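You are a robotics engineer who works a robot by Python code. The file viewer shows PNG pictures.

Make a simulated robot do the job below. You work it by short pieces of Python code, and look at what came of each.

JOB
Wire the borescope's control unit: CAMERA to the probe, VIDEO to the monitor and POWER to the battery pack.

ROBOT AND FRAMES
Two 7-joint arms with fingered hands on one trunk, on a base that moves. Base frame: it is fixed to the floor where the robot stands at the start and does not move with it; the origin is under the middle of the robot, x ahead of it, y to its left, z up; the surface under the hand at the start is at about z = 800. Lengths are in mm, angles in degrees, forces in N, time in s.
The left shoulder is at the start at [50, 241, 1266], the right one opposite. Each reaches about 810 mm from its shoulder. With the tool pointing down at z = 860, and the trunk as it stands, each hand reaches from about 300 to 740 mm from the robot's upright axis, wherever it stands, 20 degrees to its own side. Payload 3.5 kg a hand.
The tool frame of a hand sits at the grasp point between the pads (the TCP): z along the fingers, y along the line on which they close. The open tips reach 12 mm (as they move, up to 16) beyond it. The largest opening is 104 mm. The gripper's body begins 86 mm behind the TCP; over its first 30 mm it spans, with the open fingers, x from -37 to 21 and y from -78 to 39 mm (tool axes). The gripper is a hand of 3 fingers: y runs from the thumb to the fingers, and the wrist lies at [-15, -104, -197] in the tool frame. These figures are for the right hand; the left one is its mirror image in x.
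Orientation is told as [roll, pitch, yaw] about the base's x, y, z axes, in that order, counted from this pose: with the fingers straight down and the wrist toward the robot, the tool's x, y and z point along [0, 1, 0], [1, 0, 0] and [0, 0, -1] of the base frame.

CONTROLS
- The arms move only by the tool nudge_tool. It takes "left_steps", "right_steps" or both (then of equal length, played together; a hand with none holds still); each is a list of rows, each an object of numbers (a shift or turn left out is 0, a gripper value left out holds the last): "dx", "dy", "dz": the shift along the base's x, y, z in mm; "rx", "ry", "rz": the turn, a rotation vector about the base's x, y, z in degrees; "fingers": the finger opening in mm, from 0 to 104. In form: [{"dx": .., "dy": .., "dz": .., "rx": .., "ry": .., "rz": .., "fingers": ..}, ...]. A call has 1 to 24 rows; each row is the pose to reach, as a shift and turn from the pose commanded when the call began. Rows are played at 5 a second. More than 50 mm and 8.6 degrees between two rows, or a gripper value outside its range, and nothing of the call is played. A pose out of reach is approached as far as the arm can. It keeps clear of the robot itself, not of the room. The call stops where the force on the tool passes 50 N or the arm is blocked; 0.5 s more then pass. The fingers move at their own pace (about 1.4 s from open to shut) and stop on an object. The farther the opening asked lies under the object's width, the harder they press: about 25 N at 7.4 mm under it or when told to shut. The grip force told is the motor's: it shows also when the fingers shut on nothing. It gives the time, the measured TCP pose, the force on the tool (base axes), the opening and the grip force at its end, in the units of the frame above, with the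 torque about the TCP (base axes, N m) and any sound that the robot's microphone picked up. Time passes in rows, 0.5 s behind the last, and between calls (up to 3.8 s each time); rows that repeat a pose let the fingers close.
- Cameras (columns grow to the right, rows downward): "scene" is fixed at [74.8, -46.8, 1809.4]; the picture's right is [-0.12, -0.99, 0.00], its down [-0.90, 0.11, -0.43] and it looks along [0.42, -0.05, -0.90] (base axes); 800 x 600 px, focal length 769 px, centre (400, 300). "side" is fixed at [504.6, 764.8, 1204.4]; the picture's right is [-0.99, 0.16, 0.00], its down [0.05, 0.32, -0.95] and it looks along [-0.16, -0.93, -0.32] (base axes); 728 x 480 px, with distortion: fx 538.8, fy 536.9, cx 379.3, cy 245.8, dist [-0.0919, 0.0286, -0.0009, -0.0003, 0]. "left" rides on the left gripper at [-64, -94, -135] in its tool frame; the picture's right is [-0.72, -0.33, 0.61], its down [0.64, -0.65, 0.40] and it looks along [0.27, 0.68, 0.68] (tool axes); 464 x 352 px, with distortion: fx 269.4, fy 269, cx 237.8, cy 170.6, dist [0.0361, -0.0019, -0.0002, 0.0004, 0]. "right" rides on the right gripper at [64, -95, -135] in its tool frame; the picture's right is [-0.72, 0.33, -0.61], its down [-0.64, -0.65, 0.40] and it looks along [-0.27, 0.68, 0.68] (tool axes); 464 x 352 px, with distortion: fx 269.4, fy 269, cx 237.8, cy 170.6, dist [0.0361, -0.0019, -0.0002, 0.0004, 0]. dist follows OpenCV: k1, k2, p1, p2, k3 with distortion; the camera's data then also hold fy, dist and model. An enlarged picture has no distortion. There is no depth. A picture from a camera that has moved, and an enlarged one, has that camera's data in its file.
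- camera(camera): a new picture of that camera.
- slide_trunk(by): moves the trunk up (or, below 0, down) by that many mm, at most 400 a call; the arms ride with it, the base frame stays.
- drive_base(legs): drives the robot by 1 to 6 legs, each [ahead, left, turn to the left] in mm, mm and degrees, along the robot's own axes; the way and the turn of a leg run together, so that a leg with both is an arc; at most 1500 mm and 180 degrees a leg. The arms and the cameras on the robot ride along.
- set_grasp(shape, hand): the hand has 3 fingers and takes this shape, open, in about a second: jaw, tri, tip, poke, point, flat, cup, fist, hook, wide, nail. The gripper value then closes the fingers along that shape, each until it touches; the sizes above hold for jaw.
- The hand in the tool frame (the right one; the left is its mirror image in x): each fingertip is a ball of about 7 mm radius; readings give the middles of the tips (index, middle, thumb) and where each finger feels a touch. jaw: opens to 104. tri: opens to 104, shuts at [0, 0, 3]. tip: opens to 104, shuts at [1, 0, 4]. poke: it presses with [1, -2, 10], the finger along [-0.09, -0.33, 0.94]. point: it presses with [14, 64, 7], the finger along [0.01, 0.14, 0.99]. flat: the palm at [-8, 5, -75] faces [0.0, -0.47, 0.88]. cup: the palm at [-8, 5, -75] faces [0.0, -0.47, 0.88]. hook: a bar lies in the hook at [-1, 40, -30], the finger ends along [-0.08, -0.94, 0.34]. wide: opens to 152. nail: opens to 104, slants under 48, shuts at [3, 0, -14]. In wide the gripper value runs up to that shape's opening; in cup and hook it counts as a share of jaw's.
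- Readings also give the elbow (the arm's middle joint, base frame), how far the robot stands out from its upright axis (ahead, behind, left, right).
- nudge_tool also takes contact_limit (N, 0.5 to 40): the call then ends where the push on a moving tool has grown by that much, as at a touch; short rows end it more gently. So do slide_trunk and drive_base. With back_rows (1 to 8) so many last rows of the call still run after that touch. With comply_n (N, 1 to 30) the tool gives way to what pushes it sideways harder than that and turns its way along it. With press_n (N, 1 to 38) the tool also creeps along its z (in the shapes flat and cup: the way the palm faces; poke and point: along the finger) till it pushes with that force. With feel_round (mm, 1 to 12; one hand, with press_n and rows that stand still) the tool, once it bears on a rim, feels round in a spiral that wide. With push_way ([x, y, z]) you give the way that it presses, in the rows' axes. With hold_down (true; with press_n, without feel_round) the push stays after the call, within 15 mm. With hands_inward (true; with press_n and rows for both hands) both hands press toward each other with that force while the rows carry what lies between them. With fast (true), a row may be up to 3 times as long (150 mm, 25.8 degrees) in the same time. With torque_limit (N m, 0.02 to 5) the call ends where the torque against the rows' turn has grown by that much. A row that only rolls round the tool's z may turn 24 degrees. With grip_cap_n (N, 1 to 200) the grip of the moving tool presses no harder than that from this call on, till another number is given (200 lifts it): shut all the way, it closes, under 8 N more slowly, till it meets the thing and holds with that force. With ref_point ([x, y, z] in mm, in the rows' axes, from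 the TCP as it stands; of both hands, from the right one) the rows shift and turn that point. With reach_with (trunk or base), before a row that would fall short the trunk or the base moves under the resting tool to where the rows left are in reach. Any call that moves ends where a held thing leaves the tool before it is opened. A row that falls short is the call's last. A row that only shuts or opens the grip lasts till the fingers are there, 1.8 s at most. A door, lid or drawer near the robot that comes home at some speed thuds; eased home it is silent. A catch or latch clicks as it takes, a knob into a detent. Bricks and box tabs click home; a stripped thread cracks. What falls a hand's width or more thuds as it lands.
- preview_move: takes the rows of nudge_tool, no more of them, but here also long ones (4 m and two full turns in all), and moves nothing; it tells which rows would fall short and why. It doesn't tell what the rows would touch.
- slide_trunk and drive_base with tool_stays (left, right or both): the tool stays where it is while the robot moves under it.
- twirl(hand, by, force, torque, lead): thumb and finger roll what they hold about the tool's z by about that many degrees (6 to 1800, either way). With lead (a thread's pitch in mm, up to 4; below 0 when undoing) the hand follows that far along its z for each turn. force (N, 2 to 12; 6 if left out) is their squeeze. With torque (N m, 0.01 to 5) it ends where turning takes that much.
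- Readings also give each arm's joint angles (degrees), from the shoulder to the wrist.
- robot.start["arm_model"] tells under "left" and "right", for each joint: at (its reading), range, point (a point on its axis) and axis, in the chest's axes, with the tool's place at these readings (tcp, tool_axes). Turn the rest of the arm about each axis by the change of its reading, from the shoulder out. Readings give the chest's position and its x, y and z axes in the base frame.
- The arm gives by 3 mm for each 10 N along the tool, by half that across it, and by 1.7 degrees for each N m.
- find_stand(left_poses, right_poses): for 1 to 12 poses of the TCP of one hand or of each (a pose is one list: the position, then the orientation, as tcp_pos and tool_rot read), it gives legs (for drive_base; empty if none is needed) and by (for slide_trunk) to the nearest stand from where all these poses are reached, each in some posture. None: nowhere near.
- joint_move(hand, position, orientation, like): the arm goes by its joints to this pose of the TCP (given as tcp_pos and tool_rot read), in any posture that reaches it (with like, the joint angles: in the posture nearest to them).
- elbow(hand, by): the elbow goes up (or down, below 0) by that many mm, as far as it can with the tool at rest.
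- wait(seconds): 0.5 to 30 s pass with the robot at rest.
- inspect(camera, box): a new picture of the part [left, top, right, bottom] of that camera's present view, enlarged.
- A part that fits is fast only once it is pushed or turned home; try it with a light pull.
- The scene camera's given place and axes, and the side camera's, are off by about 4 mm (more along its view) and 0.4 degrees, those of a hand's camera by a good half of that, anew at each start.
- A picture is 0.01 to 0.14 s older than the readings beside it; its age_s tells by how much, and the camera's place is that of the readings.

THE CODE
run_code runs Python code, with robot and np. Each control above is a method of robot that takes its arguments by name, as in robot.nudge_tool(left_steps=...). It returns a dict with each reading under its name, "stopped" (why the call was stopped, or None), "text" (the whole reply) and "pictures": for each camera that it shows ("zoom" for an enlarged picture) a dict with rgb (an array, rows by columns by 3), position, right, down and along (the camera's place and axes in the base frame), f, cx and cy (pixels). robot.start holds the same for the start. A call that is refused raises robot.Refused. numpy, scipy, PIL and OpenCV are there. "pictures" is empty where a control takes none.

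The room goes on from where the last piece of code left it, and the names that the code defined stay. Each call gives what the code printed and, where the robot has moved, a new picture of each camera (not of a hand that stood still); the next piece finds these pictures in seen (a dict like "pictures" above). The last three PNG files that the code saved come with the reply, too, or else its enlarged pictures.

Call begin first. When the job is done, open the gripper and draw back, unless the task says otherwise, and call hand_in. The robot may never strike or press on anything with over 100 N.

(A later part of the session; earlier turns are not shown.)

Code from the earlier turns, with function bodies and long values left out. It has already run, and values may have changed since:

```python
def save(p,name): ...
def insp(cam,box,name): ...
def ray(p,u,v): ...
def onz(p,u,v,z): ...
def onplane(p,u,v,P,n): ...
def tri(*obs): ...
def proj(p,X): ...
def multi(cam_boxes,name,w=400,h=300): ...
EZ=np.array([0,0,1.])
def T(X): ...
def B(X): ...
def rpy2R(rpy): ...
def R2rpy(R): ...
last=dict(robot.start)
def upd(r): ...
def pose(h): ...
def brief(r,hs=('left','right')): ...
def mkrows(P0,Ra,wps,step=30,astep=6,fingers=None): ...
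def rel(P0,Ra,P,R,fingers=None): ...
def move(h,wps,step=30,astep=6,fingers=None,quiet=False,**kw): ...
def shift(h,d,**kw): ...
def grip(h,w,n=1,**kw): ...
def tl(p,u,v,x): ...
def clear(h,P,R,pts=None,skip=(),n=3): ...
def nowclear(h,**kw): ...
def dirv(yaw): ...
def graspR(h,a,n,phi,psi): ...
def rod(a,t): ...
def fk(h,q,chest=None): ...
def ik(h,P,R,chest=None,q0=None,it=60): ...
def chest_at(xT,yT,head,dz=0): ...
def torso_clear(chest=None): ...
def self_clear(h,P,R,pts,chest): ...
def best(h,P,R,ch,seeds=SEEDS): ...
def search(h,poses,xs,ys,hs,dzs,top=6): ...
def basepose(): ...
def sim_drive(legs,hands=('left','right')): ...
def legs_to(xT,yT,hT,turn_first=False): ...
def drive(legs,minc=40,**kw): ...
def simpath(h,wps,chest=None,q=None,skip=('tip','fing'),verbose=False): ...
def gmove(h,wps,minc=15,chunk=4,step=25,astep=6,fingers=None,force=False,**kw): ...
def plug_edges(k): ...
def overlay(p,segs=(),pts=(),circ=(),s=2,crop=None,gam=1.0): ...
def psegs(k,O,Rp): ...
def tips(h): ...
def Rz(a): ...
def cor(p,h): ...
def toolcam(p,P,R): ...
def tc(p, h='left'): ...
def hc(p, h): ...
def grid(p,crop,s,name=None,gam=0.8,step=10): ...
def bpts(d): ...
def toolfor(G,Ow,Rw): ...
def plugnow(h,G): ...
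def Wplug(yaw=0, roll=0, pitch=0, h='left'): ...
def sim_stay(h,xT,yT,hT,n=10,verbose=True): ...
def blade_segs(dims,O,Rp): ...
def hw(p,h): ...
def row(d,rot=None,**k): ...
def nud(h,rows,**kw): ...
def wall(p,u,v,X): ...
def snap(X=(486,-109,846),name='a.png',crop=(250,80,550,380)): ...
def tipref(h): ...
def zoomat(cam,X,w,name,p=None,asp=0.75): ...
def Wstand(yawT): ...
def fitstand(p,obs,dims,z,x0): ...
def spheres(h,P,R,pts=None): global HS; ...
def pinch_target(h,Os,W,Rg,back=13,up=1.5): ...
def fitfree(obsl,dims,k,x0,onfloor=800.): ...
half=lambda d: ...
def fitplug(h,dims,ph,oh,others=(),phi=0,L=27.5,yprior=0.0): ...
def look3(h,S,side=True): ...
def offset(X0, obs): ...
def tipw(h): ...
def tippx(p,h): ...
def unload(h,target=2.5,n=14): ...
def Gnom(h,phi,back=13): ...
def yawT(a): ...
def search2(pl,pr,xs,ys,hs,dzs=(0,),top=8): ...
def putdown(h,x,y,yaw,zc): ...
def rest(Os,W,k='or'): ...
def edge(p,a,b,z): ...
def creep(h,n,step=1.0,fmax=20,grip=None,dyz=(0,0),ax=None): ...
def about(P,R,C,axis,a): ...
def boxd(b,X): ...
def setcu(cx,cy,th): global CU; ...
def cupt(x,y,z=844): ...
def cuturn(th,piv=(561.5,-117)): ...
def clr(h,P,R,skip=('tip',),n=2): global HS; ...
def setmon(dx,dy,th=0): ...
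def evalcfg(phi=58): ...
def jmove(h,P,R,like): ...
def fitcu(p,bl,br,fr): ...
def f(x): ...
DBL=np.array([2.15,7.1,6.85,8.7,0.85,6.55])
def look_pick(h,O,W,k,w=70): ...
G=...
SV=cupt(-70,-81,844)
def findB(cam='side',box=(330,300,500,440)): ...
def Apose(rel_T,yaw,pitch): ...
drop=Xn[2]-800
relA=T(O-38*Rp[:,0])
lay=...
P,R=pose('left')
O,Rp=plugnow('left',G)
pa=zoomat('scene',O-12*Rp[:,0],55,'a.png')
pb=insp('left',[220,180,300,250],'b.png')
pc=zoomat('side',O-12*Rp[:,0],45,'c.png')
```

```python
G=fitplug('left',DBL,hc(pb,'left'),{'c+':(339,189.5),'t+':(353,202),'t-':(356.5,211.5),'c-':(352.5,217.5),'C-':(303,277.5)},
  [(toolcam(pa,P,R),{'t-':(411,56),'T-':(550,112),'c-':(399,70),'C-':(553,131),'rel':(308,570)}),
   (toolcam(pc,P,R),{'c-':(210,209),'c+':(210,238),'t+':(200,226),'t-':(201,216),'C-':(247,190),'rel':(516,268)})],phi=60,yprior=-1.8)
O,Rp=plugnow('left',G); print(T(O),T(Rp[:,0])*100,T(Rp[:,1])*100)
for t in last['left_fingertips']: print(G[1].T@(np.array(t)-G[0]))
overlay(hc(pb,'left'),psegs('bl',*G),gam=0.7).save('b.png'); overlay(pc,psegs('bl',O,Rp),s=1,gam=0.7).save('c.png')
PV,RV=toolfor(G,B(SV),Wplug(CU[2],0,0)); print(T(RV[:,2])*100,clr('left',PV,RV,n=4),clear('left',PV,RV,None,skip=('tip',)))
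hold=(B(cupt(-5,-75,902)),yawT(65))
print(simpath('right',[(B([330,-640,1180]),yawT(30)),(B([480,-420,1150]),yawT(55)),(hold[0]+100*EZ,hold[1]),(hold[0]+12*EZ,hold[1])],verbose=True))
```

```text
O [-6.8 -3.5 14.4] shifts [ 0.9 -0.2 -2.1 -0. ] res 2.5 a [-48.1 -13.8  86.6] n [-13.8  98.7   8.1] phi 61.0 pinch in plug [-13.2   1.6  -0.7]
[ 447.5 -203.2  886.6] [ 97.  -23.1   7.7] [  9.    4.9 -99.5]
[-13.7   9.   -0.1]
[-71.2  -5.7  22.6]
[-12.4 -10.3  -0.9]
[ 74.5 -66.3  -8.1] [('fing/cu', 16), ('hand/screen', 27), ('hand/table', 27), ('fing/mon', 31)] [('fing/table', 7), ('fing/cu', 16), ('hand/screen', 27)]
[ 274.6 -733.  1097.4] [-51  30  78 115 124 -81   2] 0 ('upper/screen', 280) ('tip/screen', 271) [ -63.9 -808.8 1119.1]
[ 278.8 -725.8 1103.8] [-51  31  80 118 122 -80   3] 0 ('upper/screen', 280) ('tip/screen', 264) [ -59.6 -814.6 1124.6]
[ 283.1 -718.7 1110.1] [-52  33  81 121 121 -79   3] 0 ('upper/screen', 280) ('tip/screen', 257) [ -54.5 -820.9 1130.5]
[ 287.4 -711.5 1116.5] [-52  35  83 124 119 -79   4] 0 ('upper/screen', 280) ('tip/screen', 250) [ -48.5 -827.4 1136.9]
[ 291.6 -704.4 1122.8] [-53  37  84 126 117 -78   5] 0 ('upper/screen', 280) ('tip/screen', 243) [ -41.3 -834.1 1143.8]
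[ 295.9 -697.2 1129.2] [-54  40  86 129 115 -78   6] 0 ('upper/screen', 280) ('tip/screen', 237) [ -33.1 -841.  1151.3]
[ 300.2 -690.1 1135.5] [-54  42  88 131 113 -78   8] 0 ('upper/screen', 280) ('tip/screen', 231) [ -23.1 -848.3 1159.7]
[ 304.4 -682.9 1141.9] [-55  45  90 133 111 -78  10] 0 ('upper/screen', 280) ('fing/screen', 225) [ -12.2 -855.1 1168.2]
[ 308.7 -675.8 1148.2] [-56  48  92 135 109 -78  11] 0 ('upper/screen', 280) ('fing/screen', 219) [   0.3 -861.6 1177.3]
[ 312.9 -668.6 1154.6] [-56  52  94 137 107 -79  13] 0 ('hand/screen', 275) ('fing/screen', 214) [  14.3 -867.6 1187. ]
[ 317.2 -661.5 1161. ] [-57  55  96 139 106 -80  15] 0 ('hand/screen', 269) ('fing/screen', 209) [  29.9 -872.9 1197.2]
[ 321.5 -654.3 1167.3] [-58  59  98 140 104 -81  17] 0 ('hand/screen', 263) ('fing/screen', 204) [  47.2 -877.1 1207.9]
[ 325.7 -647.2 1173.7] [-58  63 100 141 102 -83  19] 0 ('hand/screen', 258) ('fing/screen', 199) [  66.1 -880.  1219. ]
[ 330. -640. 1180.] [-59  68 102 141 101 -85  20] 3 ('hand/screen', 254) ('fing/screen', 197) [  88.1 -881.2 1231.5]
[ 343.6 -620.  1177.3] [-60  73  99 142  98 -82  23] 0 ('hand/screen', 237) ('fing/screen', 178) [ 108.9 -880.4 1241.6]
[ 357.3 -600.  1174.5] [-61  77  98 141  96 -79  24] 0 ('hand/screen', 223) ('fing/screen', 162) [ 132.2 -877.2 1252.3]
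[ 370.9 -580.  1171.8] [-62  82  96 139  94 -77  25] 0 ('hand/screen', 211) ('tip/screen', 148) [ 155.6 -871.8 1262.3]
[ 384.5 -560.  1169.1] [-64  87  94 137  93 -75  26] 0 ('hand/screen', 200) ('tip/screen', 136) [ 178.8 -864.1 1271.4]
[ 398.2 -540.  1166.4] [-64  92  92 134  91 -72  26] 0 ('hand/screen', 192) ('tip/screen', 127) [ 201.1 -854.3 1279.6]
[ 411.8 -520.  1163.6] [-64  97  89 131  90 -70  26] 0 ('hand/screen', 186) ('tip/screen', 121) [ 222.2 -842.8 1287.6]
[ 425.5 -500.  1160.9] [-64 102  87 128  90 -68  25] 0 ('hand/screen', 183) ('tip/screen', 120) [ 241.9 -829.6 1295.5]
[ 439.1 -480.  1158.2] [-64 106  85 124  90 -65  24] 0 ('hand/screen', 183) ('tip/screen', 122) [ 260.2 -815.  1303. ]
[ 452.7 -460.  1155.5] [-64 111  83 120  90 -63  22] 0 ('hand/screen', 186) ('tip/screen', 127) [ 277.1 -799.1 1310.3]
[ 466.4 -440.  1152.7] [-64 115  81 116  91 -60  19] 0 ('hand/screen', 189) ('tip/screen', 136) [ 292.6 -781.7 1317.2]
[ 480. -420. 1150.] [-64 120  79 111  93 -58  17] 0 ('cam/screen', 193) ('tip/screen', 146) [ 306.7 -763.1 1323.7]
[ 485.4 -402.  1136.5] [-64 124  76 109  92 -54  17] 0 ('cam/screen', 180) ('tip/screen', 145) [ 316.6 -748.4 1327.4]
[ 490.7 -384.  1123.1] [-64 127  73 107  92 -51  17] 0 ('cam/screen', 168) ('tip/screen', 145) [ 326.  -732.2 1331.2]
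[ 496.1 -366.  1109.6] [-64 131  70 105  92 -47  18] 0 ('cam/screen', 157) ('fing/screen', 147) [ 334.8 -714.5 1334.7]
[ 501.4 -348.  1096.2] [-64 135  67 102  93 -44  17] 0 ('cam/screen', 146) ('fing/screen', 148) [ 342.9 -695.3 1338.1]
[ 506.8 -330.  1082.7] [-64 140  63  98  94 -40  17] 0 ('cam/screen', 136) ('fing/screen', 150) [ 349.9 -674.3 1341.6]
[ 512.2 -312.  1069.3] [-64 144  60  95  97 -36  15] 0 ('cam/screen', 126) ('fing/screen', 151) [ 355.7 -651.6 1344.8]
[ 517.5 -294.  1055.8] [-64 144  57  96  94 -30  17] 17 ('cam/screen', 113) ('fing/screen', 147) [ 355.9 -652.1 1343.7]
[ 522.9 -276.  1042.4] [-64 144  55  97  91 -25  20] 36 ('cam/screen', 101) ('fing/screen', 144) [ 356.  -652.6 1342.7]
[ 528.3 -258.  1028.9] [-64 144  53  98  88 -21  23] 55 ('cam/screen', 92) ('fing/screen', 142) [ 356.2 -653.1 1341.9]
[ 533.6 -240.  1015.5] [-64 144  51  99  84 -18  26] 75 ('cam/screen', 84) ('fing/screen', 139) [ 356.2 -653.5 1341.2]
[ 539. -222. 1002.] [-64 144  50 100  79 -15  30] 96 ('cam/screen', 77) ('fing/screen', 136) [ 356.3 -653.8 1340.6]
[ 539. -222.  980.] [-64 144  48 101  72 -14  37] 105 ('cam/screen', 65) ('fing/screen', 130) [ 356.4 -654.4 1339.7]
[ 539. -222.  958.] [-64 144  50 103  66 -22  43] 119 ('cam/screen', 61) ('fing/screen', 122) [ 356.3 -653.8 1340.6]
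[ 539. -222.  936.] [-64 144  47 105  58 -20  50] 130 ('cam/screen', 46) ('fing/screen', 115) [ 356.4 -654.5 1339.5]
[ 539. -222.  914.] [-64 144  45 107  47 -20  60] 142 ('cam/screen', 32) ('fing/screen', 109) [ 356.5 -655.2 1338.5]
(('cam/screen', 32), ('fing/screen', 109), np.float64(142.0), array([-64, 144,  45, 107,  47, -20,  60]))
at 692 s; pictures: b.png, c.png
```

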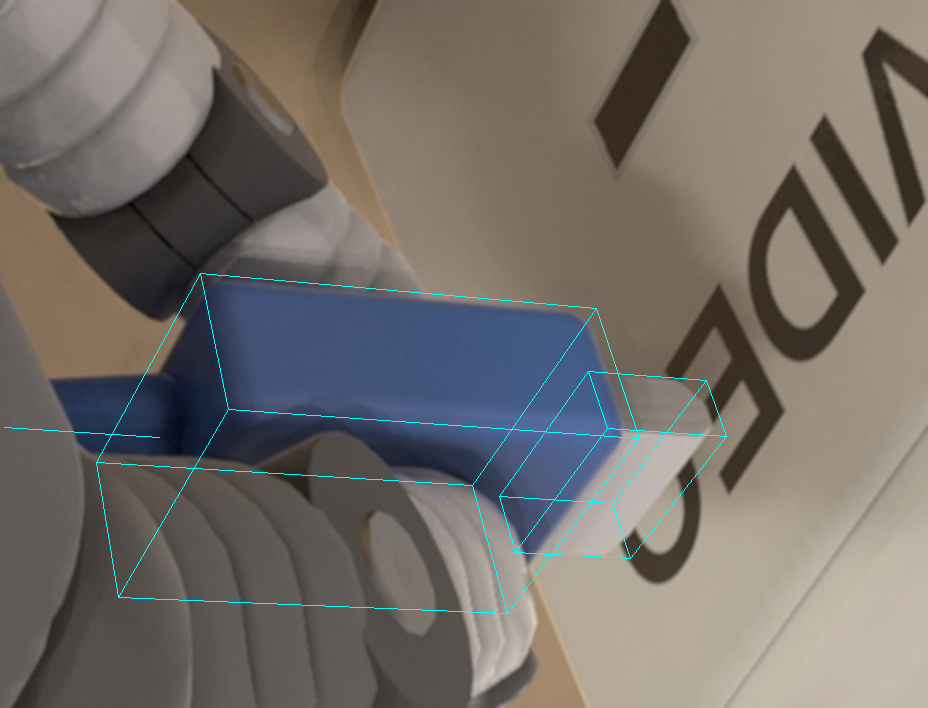

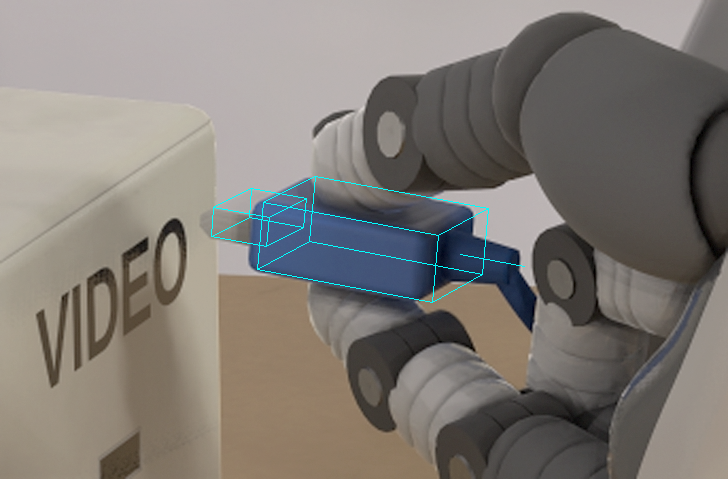

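```python
ch=(np.array(last['chest position']),np.array(last['chest axes']).T); print(best('right',*hold,ch))
r=jmove('right',B([400,-640,1200]),yawT(40),[95,75,-80,120,95,-70,10])
print(simpath('right',[(B([490,-420,1170]),yawT(55)),(hold[0]+100*EZ,hold[1]),(hold[0]+12*EZ,hold[1])],verbose=True))
```

```text
(53, array([ 76,  17, -88,  59,  79, -40,  -4]), ('fore/screen', 53), 141)
target q [105. 101. -70. 125. 103. -79.   5.] 0.1478720556694703
joint path ('tip/screen', 94)
t=697 stopped=None
 right T=[ 401.1 -640.4 1199.8] rpy=[ 0.   0.1 23.3] F(T)=[ 0.  -0.1  0.1] M=[np.float64(0.0), np.float64(0.01), np.float64(0.01)] w=0.0 g=24.8 q=[ 99 101 -64 124 104 -78   5]
[ 410.  -618.4 1196.8] [ 98  97 -64 124 102 -77   7] 0 ('hand/screen', 260) ('tip/screen', 203) [ 157.4 -871.2 1273.8]
[ 418.9 -596.3 1193.8] [ 98  92 -65 124 100 -77  10] 0 ('hand/screen', 248) ('tip/screen', 189) [ 178.8 -864.  1274.9]
[ 427.8 -574.3 1190.9] [ 97  88 -65 123  98 -76  11] 0 ('hand/screen', 237) ('tip/screen', 176) [ 200.2 -855.  1275.4]
[ 436.6 -552.2 1187.9] [ 97  84 -66 122  96 -76  13] 0 ('hand/screen', 228) ('tip/screen', 167) [ 221.2 -844.2 1275.6]
[ 445.5 -530.2 1184.9] [ 96  79 -66 120  94 -75  14] 0 ('hand/screen', 221) ('tip/screen', 160) [ 241.4 -831.7 1275.5]
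[ 454.4 -508.2 1181.9] [ 96  75 -67 119  93 -75  15] 0 ('hand/screen', 216) ('tip/screen', 156) [ 260.5 -817.6 1275.1]
[ 463.3 -486.1 1178.9] [ 96  70 -68 116  91 -75  15] 0 ('hand/screen', 214) ('tip/screen', 155) [ 278.4 -802.2 1274.7]
[ 472.2 -464.1 1176. ] [ 96  66 -69 114  90 -74  15] 0 ('hand/screen', 214) ('tip/screen', 155) [ 294.9 -785.6 1274.1]
[ 481.1 -442.  1173. ] [ 95  62 -69 111  88 -74  15] 0 ('hand/screen', 215) ('tip/screen', 160) [ 310.  -768.  1273.6]
[ 490. -420. 1170.] [ 95  57 -70 107  87 -73  14] 0 ('cam/screen', 214) ('tip/screen', 165) [ 323.5 -749.4 1273. ]
[ 494.5 -402.  1154.7] [ 94  54 -71 106  85 -71  14] 0 ('cam/screen', 200) ('tip/screen', 161) [ 331.6 -736.9 1267.6]
[ 498.9 -384.  1139.5] [ 93  52 -73 104  83 -69  14] 0 ('cam/screen', 186) ('tip/screen', 159) [ 339.3 -723.5 1261.8]
[ 503.4 -366.  1124.2] [ 91  49 -74 102  82 -68  14] 0 ('cam/screen', 173) ('tip/screen', 158) [ 346.3 -709.3 1255.6]
[ 507.8 -348.  1108.9] [ 90  46 -75  99  80 -66  14] 0 ('cam/screen', 160) ('fing/screen', 158) [ 352.6 -694.3 1249.2]
[ 512.3 -330.  1093.6] [ 89  42 -76  96  79 -64  13] 0 ('cam/screen', 148) ('fing/screen', 158) [ 358.1 -678.6 1242.6]
[ 516.7 -312.  1078.4] [ 87  39 -77  93  77 -62  12] 0 ('cam/screen', 136) ('fing/screen', 158) [ 362.7 -662.  1235.9]
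[ 521.2 -294.  1063.1] [ 86  36 -78  89  76 -61  11] 0 ('cam/screen', 126) ('fing/screen', 159) [ 366.3 -644.7 1229. ]
[ 525.6 -276.  1047.8] [ 85  32 -78  85  76 -59   9] 0 ('cam/screen', 116) ('tip/cu', 148) [ 368.9 -626.5 1222.1]
[ 530.1 -258.  1032.5] [ 84  28 -79  80  76 -57   7] 0 ('cam/screen', 108) ('tip/cu', 133) [ 370.2 -607.3 1215.1]
[ 534.5 -240.  1017.3] [ 83  25 -79  75  76 -56   4] 0 ('cam/screen', 101) ('tip/cu', 118) [ 370.1 -587.1 1208.3]
[ 539. -222. 1002.] [ 82  20 -80  69  76 -54   1] 0 ('cam/screen', 96) ('tip/cu', 103) [ 368.5 -565.3 1201.6]
[ 539. -222.  980.] [ 80  20 -80  68  75 -52   0] 0 ('cam/screen', 86) ('tip/cu', 81) [ 366.1 -563.5 1191. ]
[ 539. -222.  958.] [ 78  19 -81  66  75 -49  -1] 0 ('cam/screen', 77) ('tip/cu', 59) [ 363.1 -560.8 1180.5]
[ 539. -222.  936.] [ 76  18 -81  64  74 -47  -2] 0 ('fore/screen', 65) ('tip/cu', 37) [ 359.7 -557.2 1170. ]
[ 539. -222.  914.] [ 74  17 -82  61  74 -45  -4] 0 ('fore/screen', 53) ('tip/cu', 15) [ 355.8 -552.5 1159.7]
(('fore/screen', 53), ('tip/cu', 15), np.float64(0.0), array([ 74,  17, -82,  61,  74, -45,  -4]))
at 697 s; pictures: scene, right, side
```

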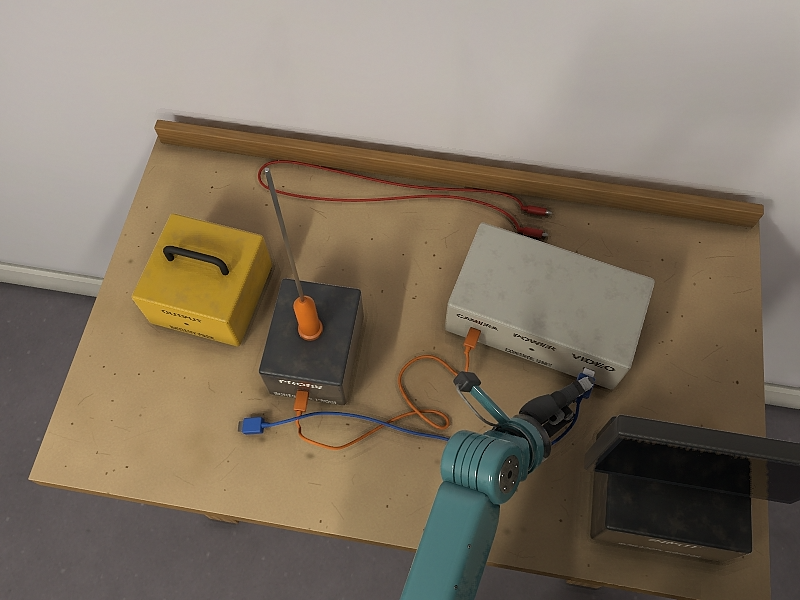

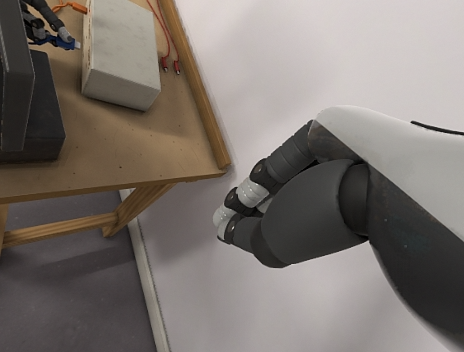

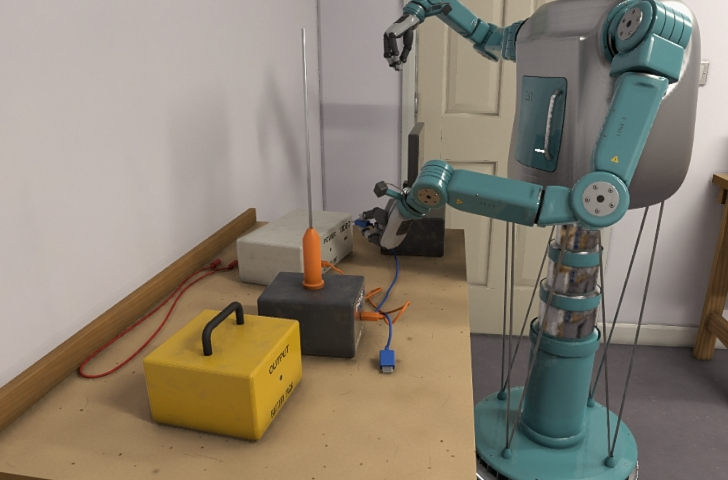

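```python
TH=CU[2]
def U(v): return Rz(-TH)@T(v)
def urow(d,rot=None,**k): return row(Rz(TH)@np.array(d,float),None if rot is None else Rz(TH)@np.array(rot,float),**k)
def creep(h,n,step=1.0,fmax=20,grip=None,dyz=(0,0)):
    for i in range(n):
        kw={'grip_cap_n':grip} if grip else {}
        r=upd(robot.nudge_tool(**{h+'_steps':[urow([step,dyz[0],dyz[1]],fingers=0)]*3},**kw)); F=U(r[h+'_mean force'])
        print(i,U(r[h+'_tcp_pos']),'F',F,'w',r[h+'_width'],r[h+'_fingertips'][0],r[h+'_fingertips'][2],r.get('heard'))
        if r.get('heard') or -F[0]>fmax or np.abs(F[1:]).max()>7 or r['stopped']: break
    return r
def unload(h,target=2.5,n=14):
    for i in range(n):
        F=U(last[h+'_wrist_force'] if i==0 else last[h+'_mean force'])
        if F[0]>target: break
        st=-2.0 if F[0]<-4 else -0.8
        r=upd(robot.nudge_tool(**{h+'_steps':[urow([st,np.clip(F[1]*0.2,-.6,.6),np.clip(F[2]*0.2,-.6,.6)])]*3})); print(U(r[h+'_tcp_pos']),U(r[h+'_mean force']))
def uoff(X0,obs):
    d=Rz(-TH)@offset(X0,obs); print('in socket axes',d); return d
def holddown(h,n=24):
    r=nud(h,[row([0,0,-1.5*i]) for i in range(1,17)],contact_limit=3)
    if not r['stopped']: print('no touch'); return
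    return nud(h,[row([-0.5,-0.5,0])]*14,press_n=n,hold_down=True)
r=gmove('right',[(B([490,-420,1170]),yawT(55)),(hold[0]+100*EZ,hold[1]),(hold[0]+12*EZ,hold[1])],minc=30,chunk=6)
if r: holddown('right')
aU=Rz(TH)@np.array([1,0,0.])
r=gmove('left',[toolfor(G,B(SV-16*aU+[0,0,15]),Wplug(TH,0,0)),toolfor(G,B(SV-16*aU+[0,0,1.5]),Wplug(TH,0,0))],minc=10,step=5,chunk=20,contact_limit=3)
S=SV; p1,p2,p3=look3('left',S)
```

```text
sim (('fore/screen', 53), ('tip/cu', 15), np.float64(0.0), array([ 74,  17, -82,  61,  74, -45,  -4]))
t=705 stopped=None
 right T=[ 538.7 -221.2  913.8] rpy=[ 0.   0.  48.3] F(T)=[-0.2  0.5 -0.4] M=[np.float64(-0.01), np.float64(0.02), np.float64(0.0)] w=0.0 g=25.1 q=[ 74  17 -82  61  74 -45  -4]
 clear [('tip/cu', 14), ('fing/cu', 22), ('fore/screen', 53)] elbow [ 353.1 -552.9 1159.3]
t=708 stopped=stopped in row 11 (right hand): the force on the tool changed by as much as was asked; the commanded pose now lies on the row's line, as far along as the tool got
 right T=[ 537.1 -221.1  901.4] rpy=[ 0.1  0.  48.3] F(T)=[-0.5 -0.7  1.1] M=[np.float64(0.03), np.float64(0.02), np.float64(0.02)] w=0.0 g=24.9 q=[ 73  16 -82  60  74 -44  -5]
t=710 stopped=None
 right T=[ 537.3 -220.7  899.9] rpy=[ 0.1 -0.6 48.3] F(T)=[-3.5 -5.3 23.9] M=[np.float64(0.01), np.float64(0.17), np.float64(0.02)] w=0.0 g=25.1 q=[ 72  16 -82  58  74 -43  -6]
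   right_mean force [-2.7 -5.3 22.7]
sim (('hand/screen', 28), ('fing/table', 8), np.float64(0.4), array([ 25,  10, -31,  78,  54, -55, 140]))
t=713 stopped=None
 left T=[ 443.6 -206.6  844.9] rpy=[  60.6   80.9 -177.2] F(T)=[-0.1  0.7  0. ] M=[np.float64(-0.02), np.float64(0.0), np.float64(0.01)] w=4.5 g=14.2 q=[ 25  10 -30  78  54 -55 139]
 clear [('fing/table', 7), ('tip/cu', 18), ('hand/table', 27)] elbow [ 24.8 -51.3 987.2]
O [ 459.3 -210.9  846.3] a [ 97.9 -20.5   0.3] n [   0.2   -0.2 -100. ]
at 713 s; pictures: scene, right, left, side, a.png, b.png, c.png
```

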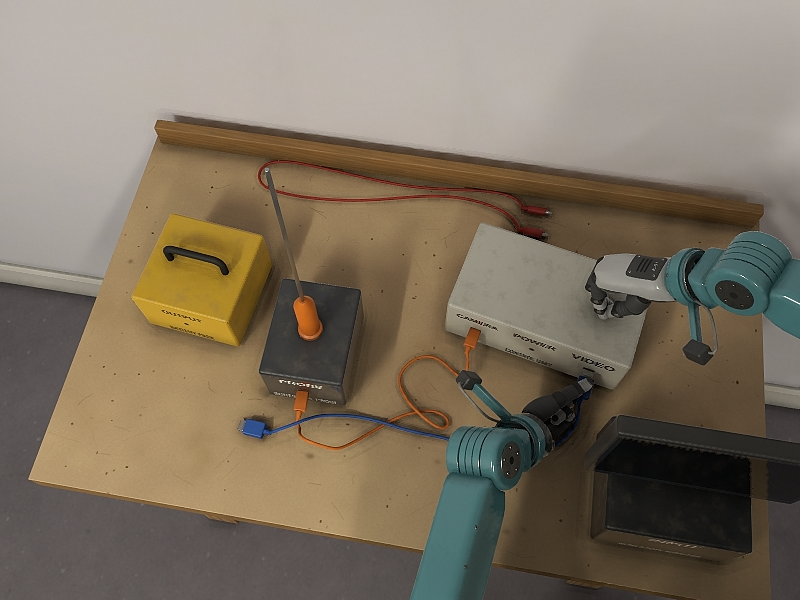

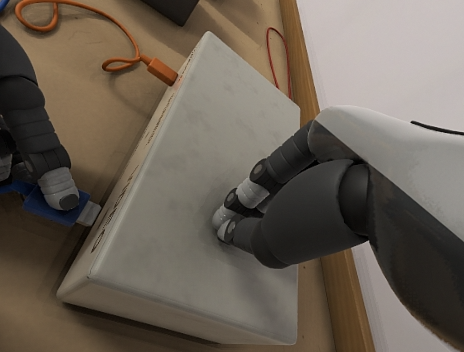

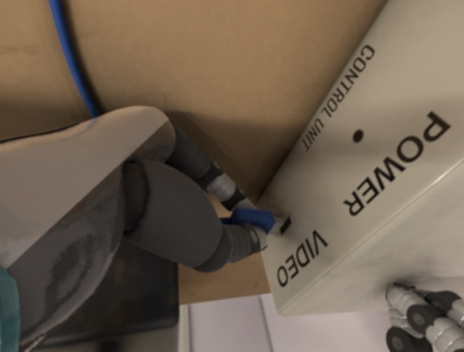

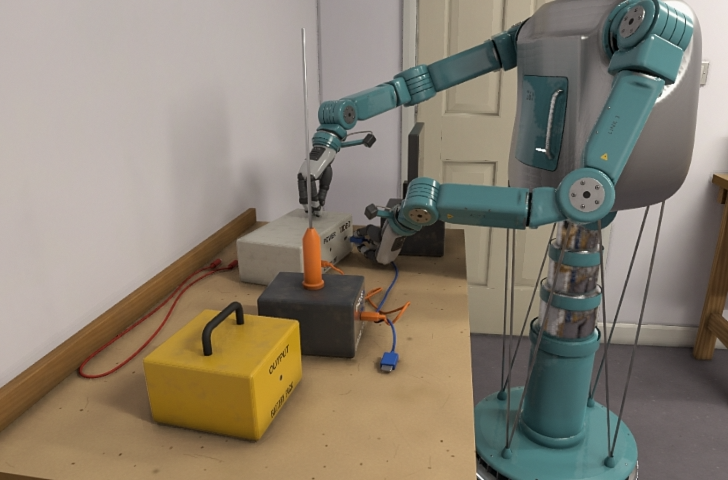

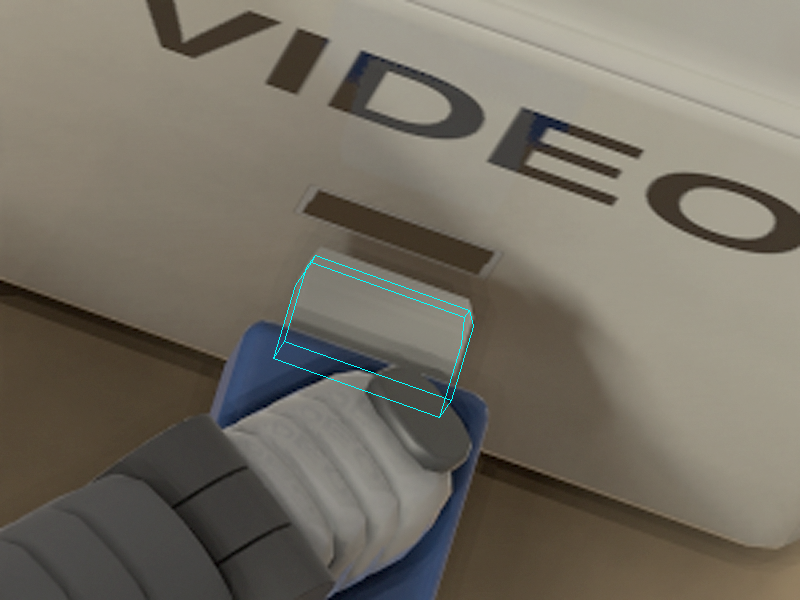

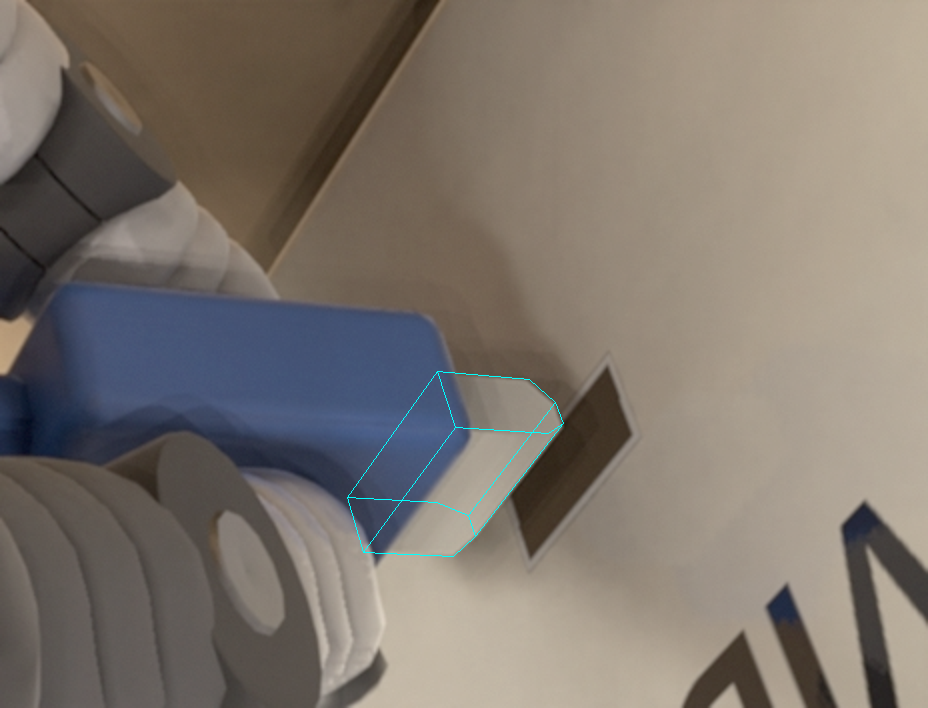

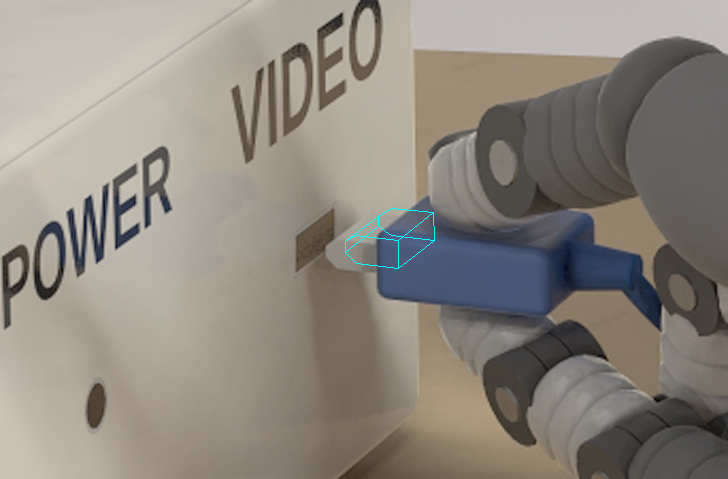

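```python
d=uoff(tipw('left'),[(p1,(394,277),(399,232)),(hw(p2,'left'),tippx(p2,'left'),(284.6,230.5)),(p3,(343,238),(314.5,239))])
r=nud('left',[urow([0.5,d[1],d[2]+0.2],fingers=0)]*3,grip_cap_n=19)
r=nud('left',[urow([0.7*i,0,0]) for i in range(1,12)],contact_limit=4)
p1,p2,p3=look3('left',S)
```

```text
offset [ 4.2 -0.3 -0.6] res 0.18
in socket axes [ 4.2  0.6 -0.6]
t=714 stopped=None
 left T=[ 445.4 -204.9  844.2] rpy=[  60.7   81.  -177.2] F(T)=[ 1.1 -0.5 -0.9] M=[np.float64(-0.02), np.float64(-0.02), np.float64(0.01)] w=4.6 g=19.1 q=[ 25  10 -30  77  54 -55 139]
   left_mean force [-0.1 -0.1 -0.4]
   left_touch [[-1.6, 3.9, 4.0], None, [0.9, -7.0, 2.4]]
t=717 stopped=None
 left T=[ 452.3 -207.2  843.6] rpy=[  60.5   81.  -177.5] F(T)=[-3.6  1.7 -0.1] M=[np.float64(-0.03), np.float64(0.01), np.float64(0.0)] w=4.4 g=18.9 q=[ 26   9 -30  75  54 -55 138]
   left_touch [[-0.5, 4.5, 3.9], None, [1.3, -6.9, 3.5]]
O [ 468.  -211.5  845. ] a [ 97.8 -20.8   0.4] n [   0.4   -0.2 -100. ]
at 717 s; pictures: scene, left, side, a.png, b.png, c.png
```

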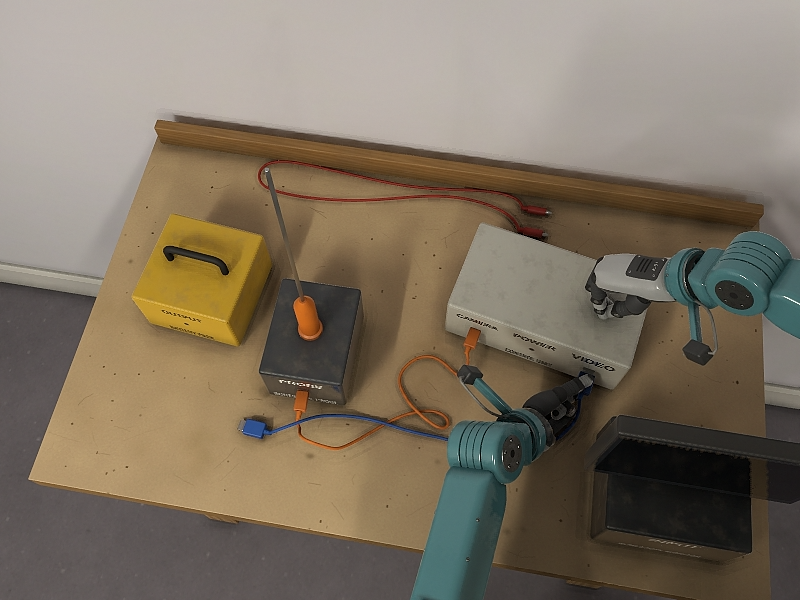

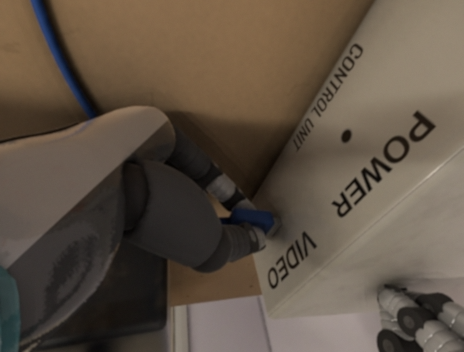

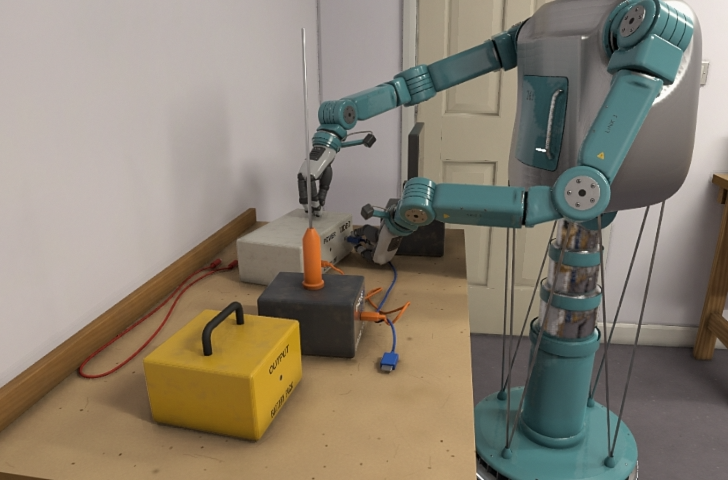

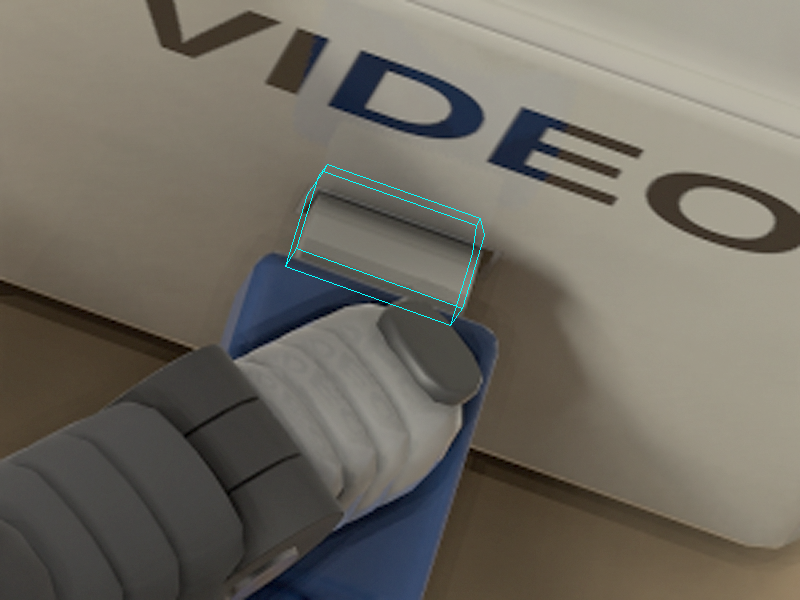

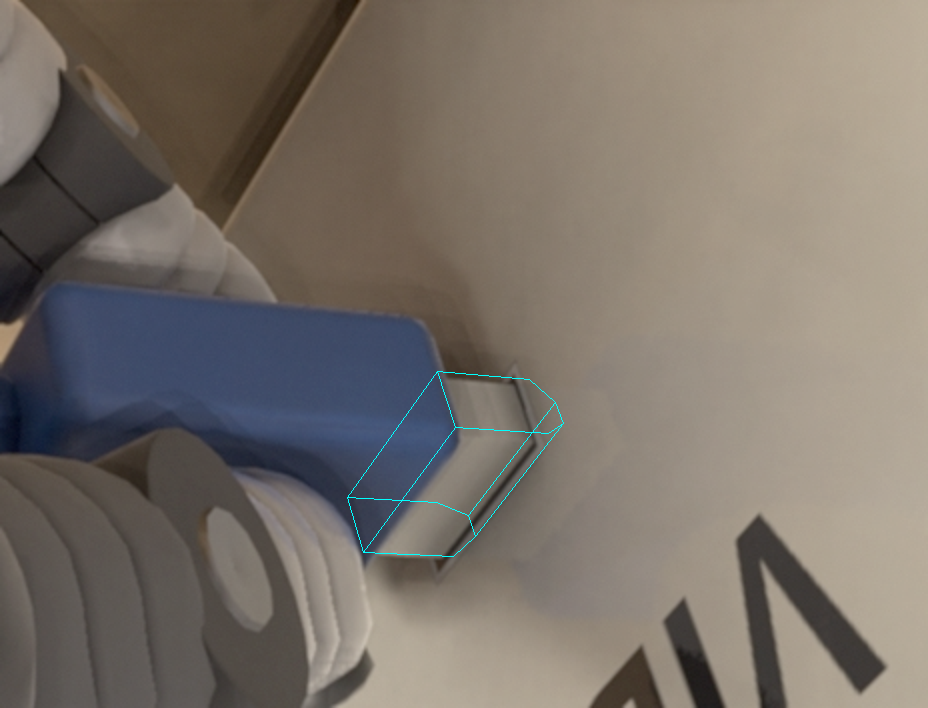

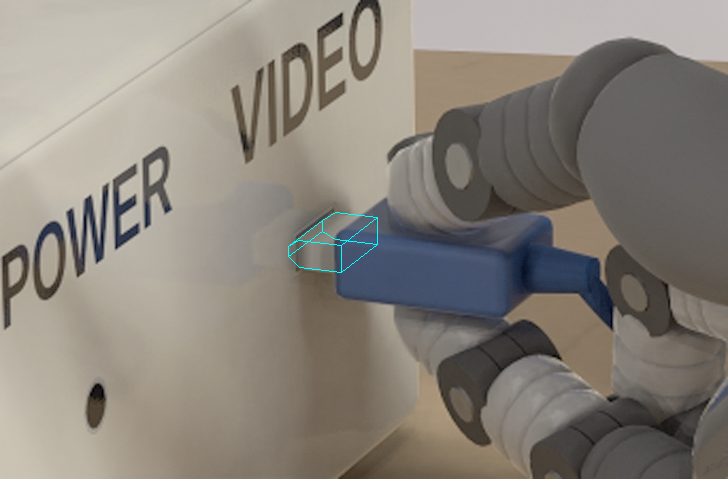

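```python
r=creep('left',8,step=1.0,fmax=13,grip=19,dyz=(-0.12,0.38))
p1,p2,p3=look3('left',S)
```

```text
0 [ 485.7 -109.7  844.6] F [-4.7  0.1 -1.1] w 4.4 [-1.3, 7.3, 3.3] [1.9, -10.5, 2.7] None
1 [ 485.9 -109.9  844.6] F [-5.6  0.5 -1.3] w 4.4 [-1.3, 7.3, 3.3] [1.9, -10.5, 2.7] None
2 [ 485.8 -108.   844. ] F [-6.7  0.5 -0.9] w 4.4 [-1.3, 7.3, 3.3] [1.9, -10.5, 2.7] None
3 [ 486.2 -107.8  844.2] F [-7.4  0.2 -1. ] w 4.4 [-1.3, 7.3, 3.3] [1.9, -10.5, 2.7] None
4 [ 487.9 -108.5  844.1] F [-9.1  0.5 -1.8] w 4.4 [-1.3, 7.3, 3.3] [3.4, -10.8, 2.2] None
5 [ 487.9 -108.5  844.1] F [-9.   0.2 -1. ] w 4.4 [-1.3, 7.3, 3.3] [3.4, -10.8, 2.2] None
6 [ 488.3 -108.7  844.5] F [-9.5  0.6 -2.7] w 4.4 [-1.3, 7.3, 3.3] [3.4, -10.8, 2.2] None
7 [ 487.9 -109.   843.9] F [-10.4   0.9  -2.4] w 4.4 [-1.3, 7.3, 3.3] [3.4, -10.8, 2.2] None
O [ 470.3 -212.3  845.2] a [ 97.9 -20.5  -0.4] n [  -0.4    0.1 -100. ]
at 722 s; pictures: scene, side, a.png, b.png, c.png
```

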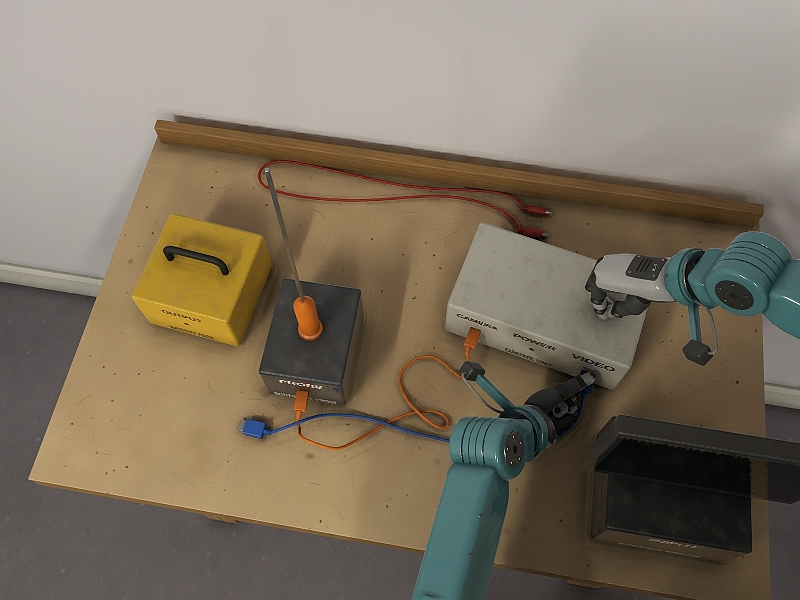

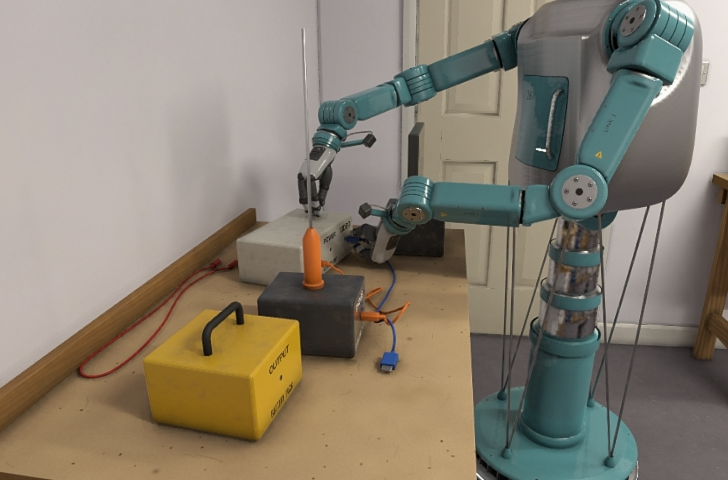

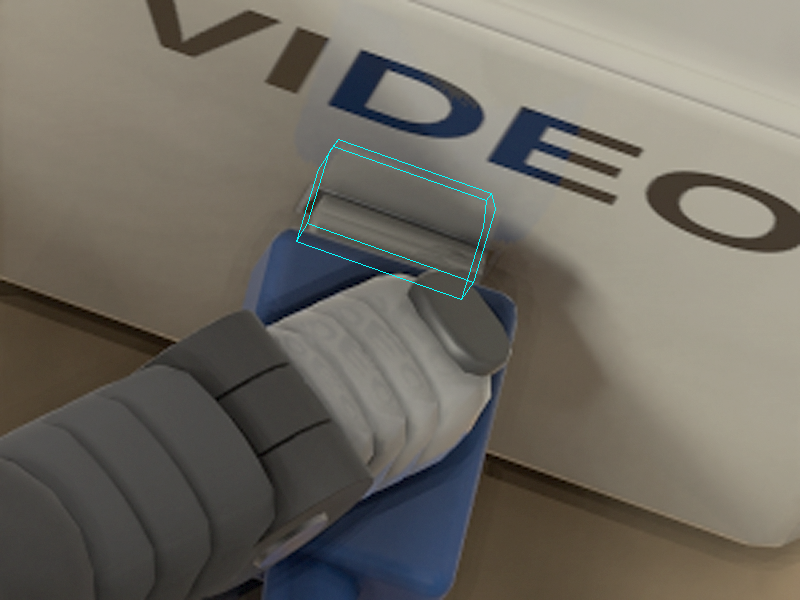

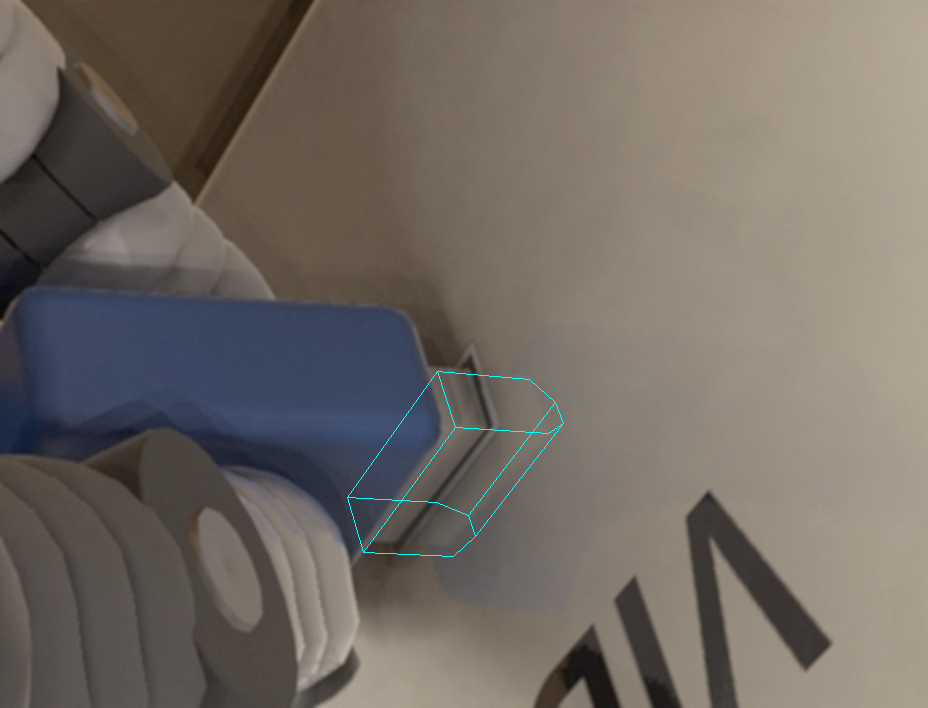

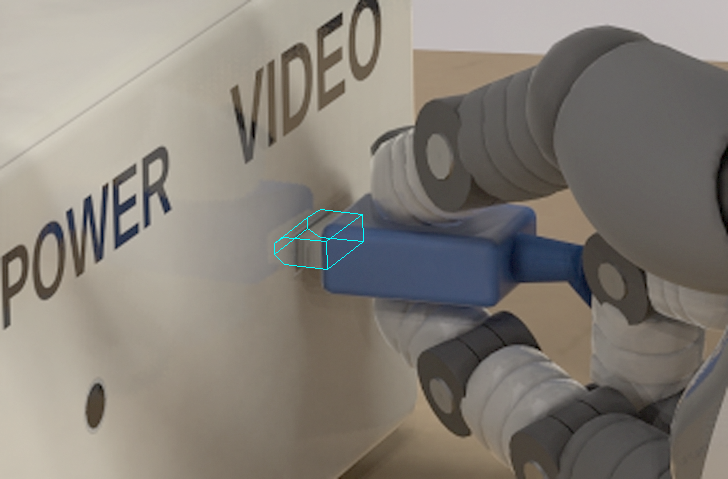

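```python
r=creep('left',10,step=1.0,fmax=17,grip=19,dyz=(0.0,0.12))
p1,p2,p3=look3('left',S)
```

```text
0 [ 489.6 -108.9  845.3] F [-11.3   0.6  -2.7] w 4.3 [-1.3, 7.3, 3.3] [3.4, -10.8, 2.2] None
1 [ 492.  -109.2  845.4] F [-9.2  0.5 -3.7] w 4.3 [-1.3, 7.3, 3.3] [1.8, -11.0, 2.0] snap
O [ 474.3 -213.3  846.6] a [ 97.8 -20.7  -0.6] n [  -0.6    0.  -100. ]
at 724 s; pictures: scene, left, side, a.png, b.png, c.png
```

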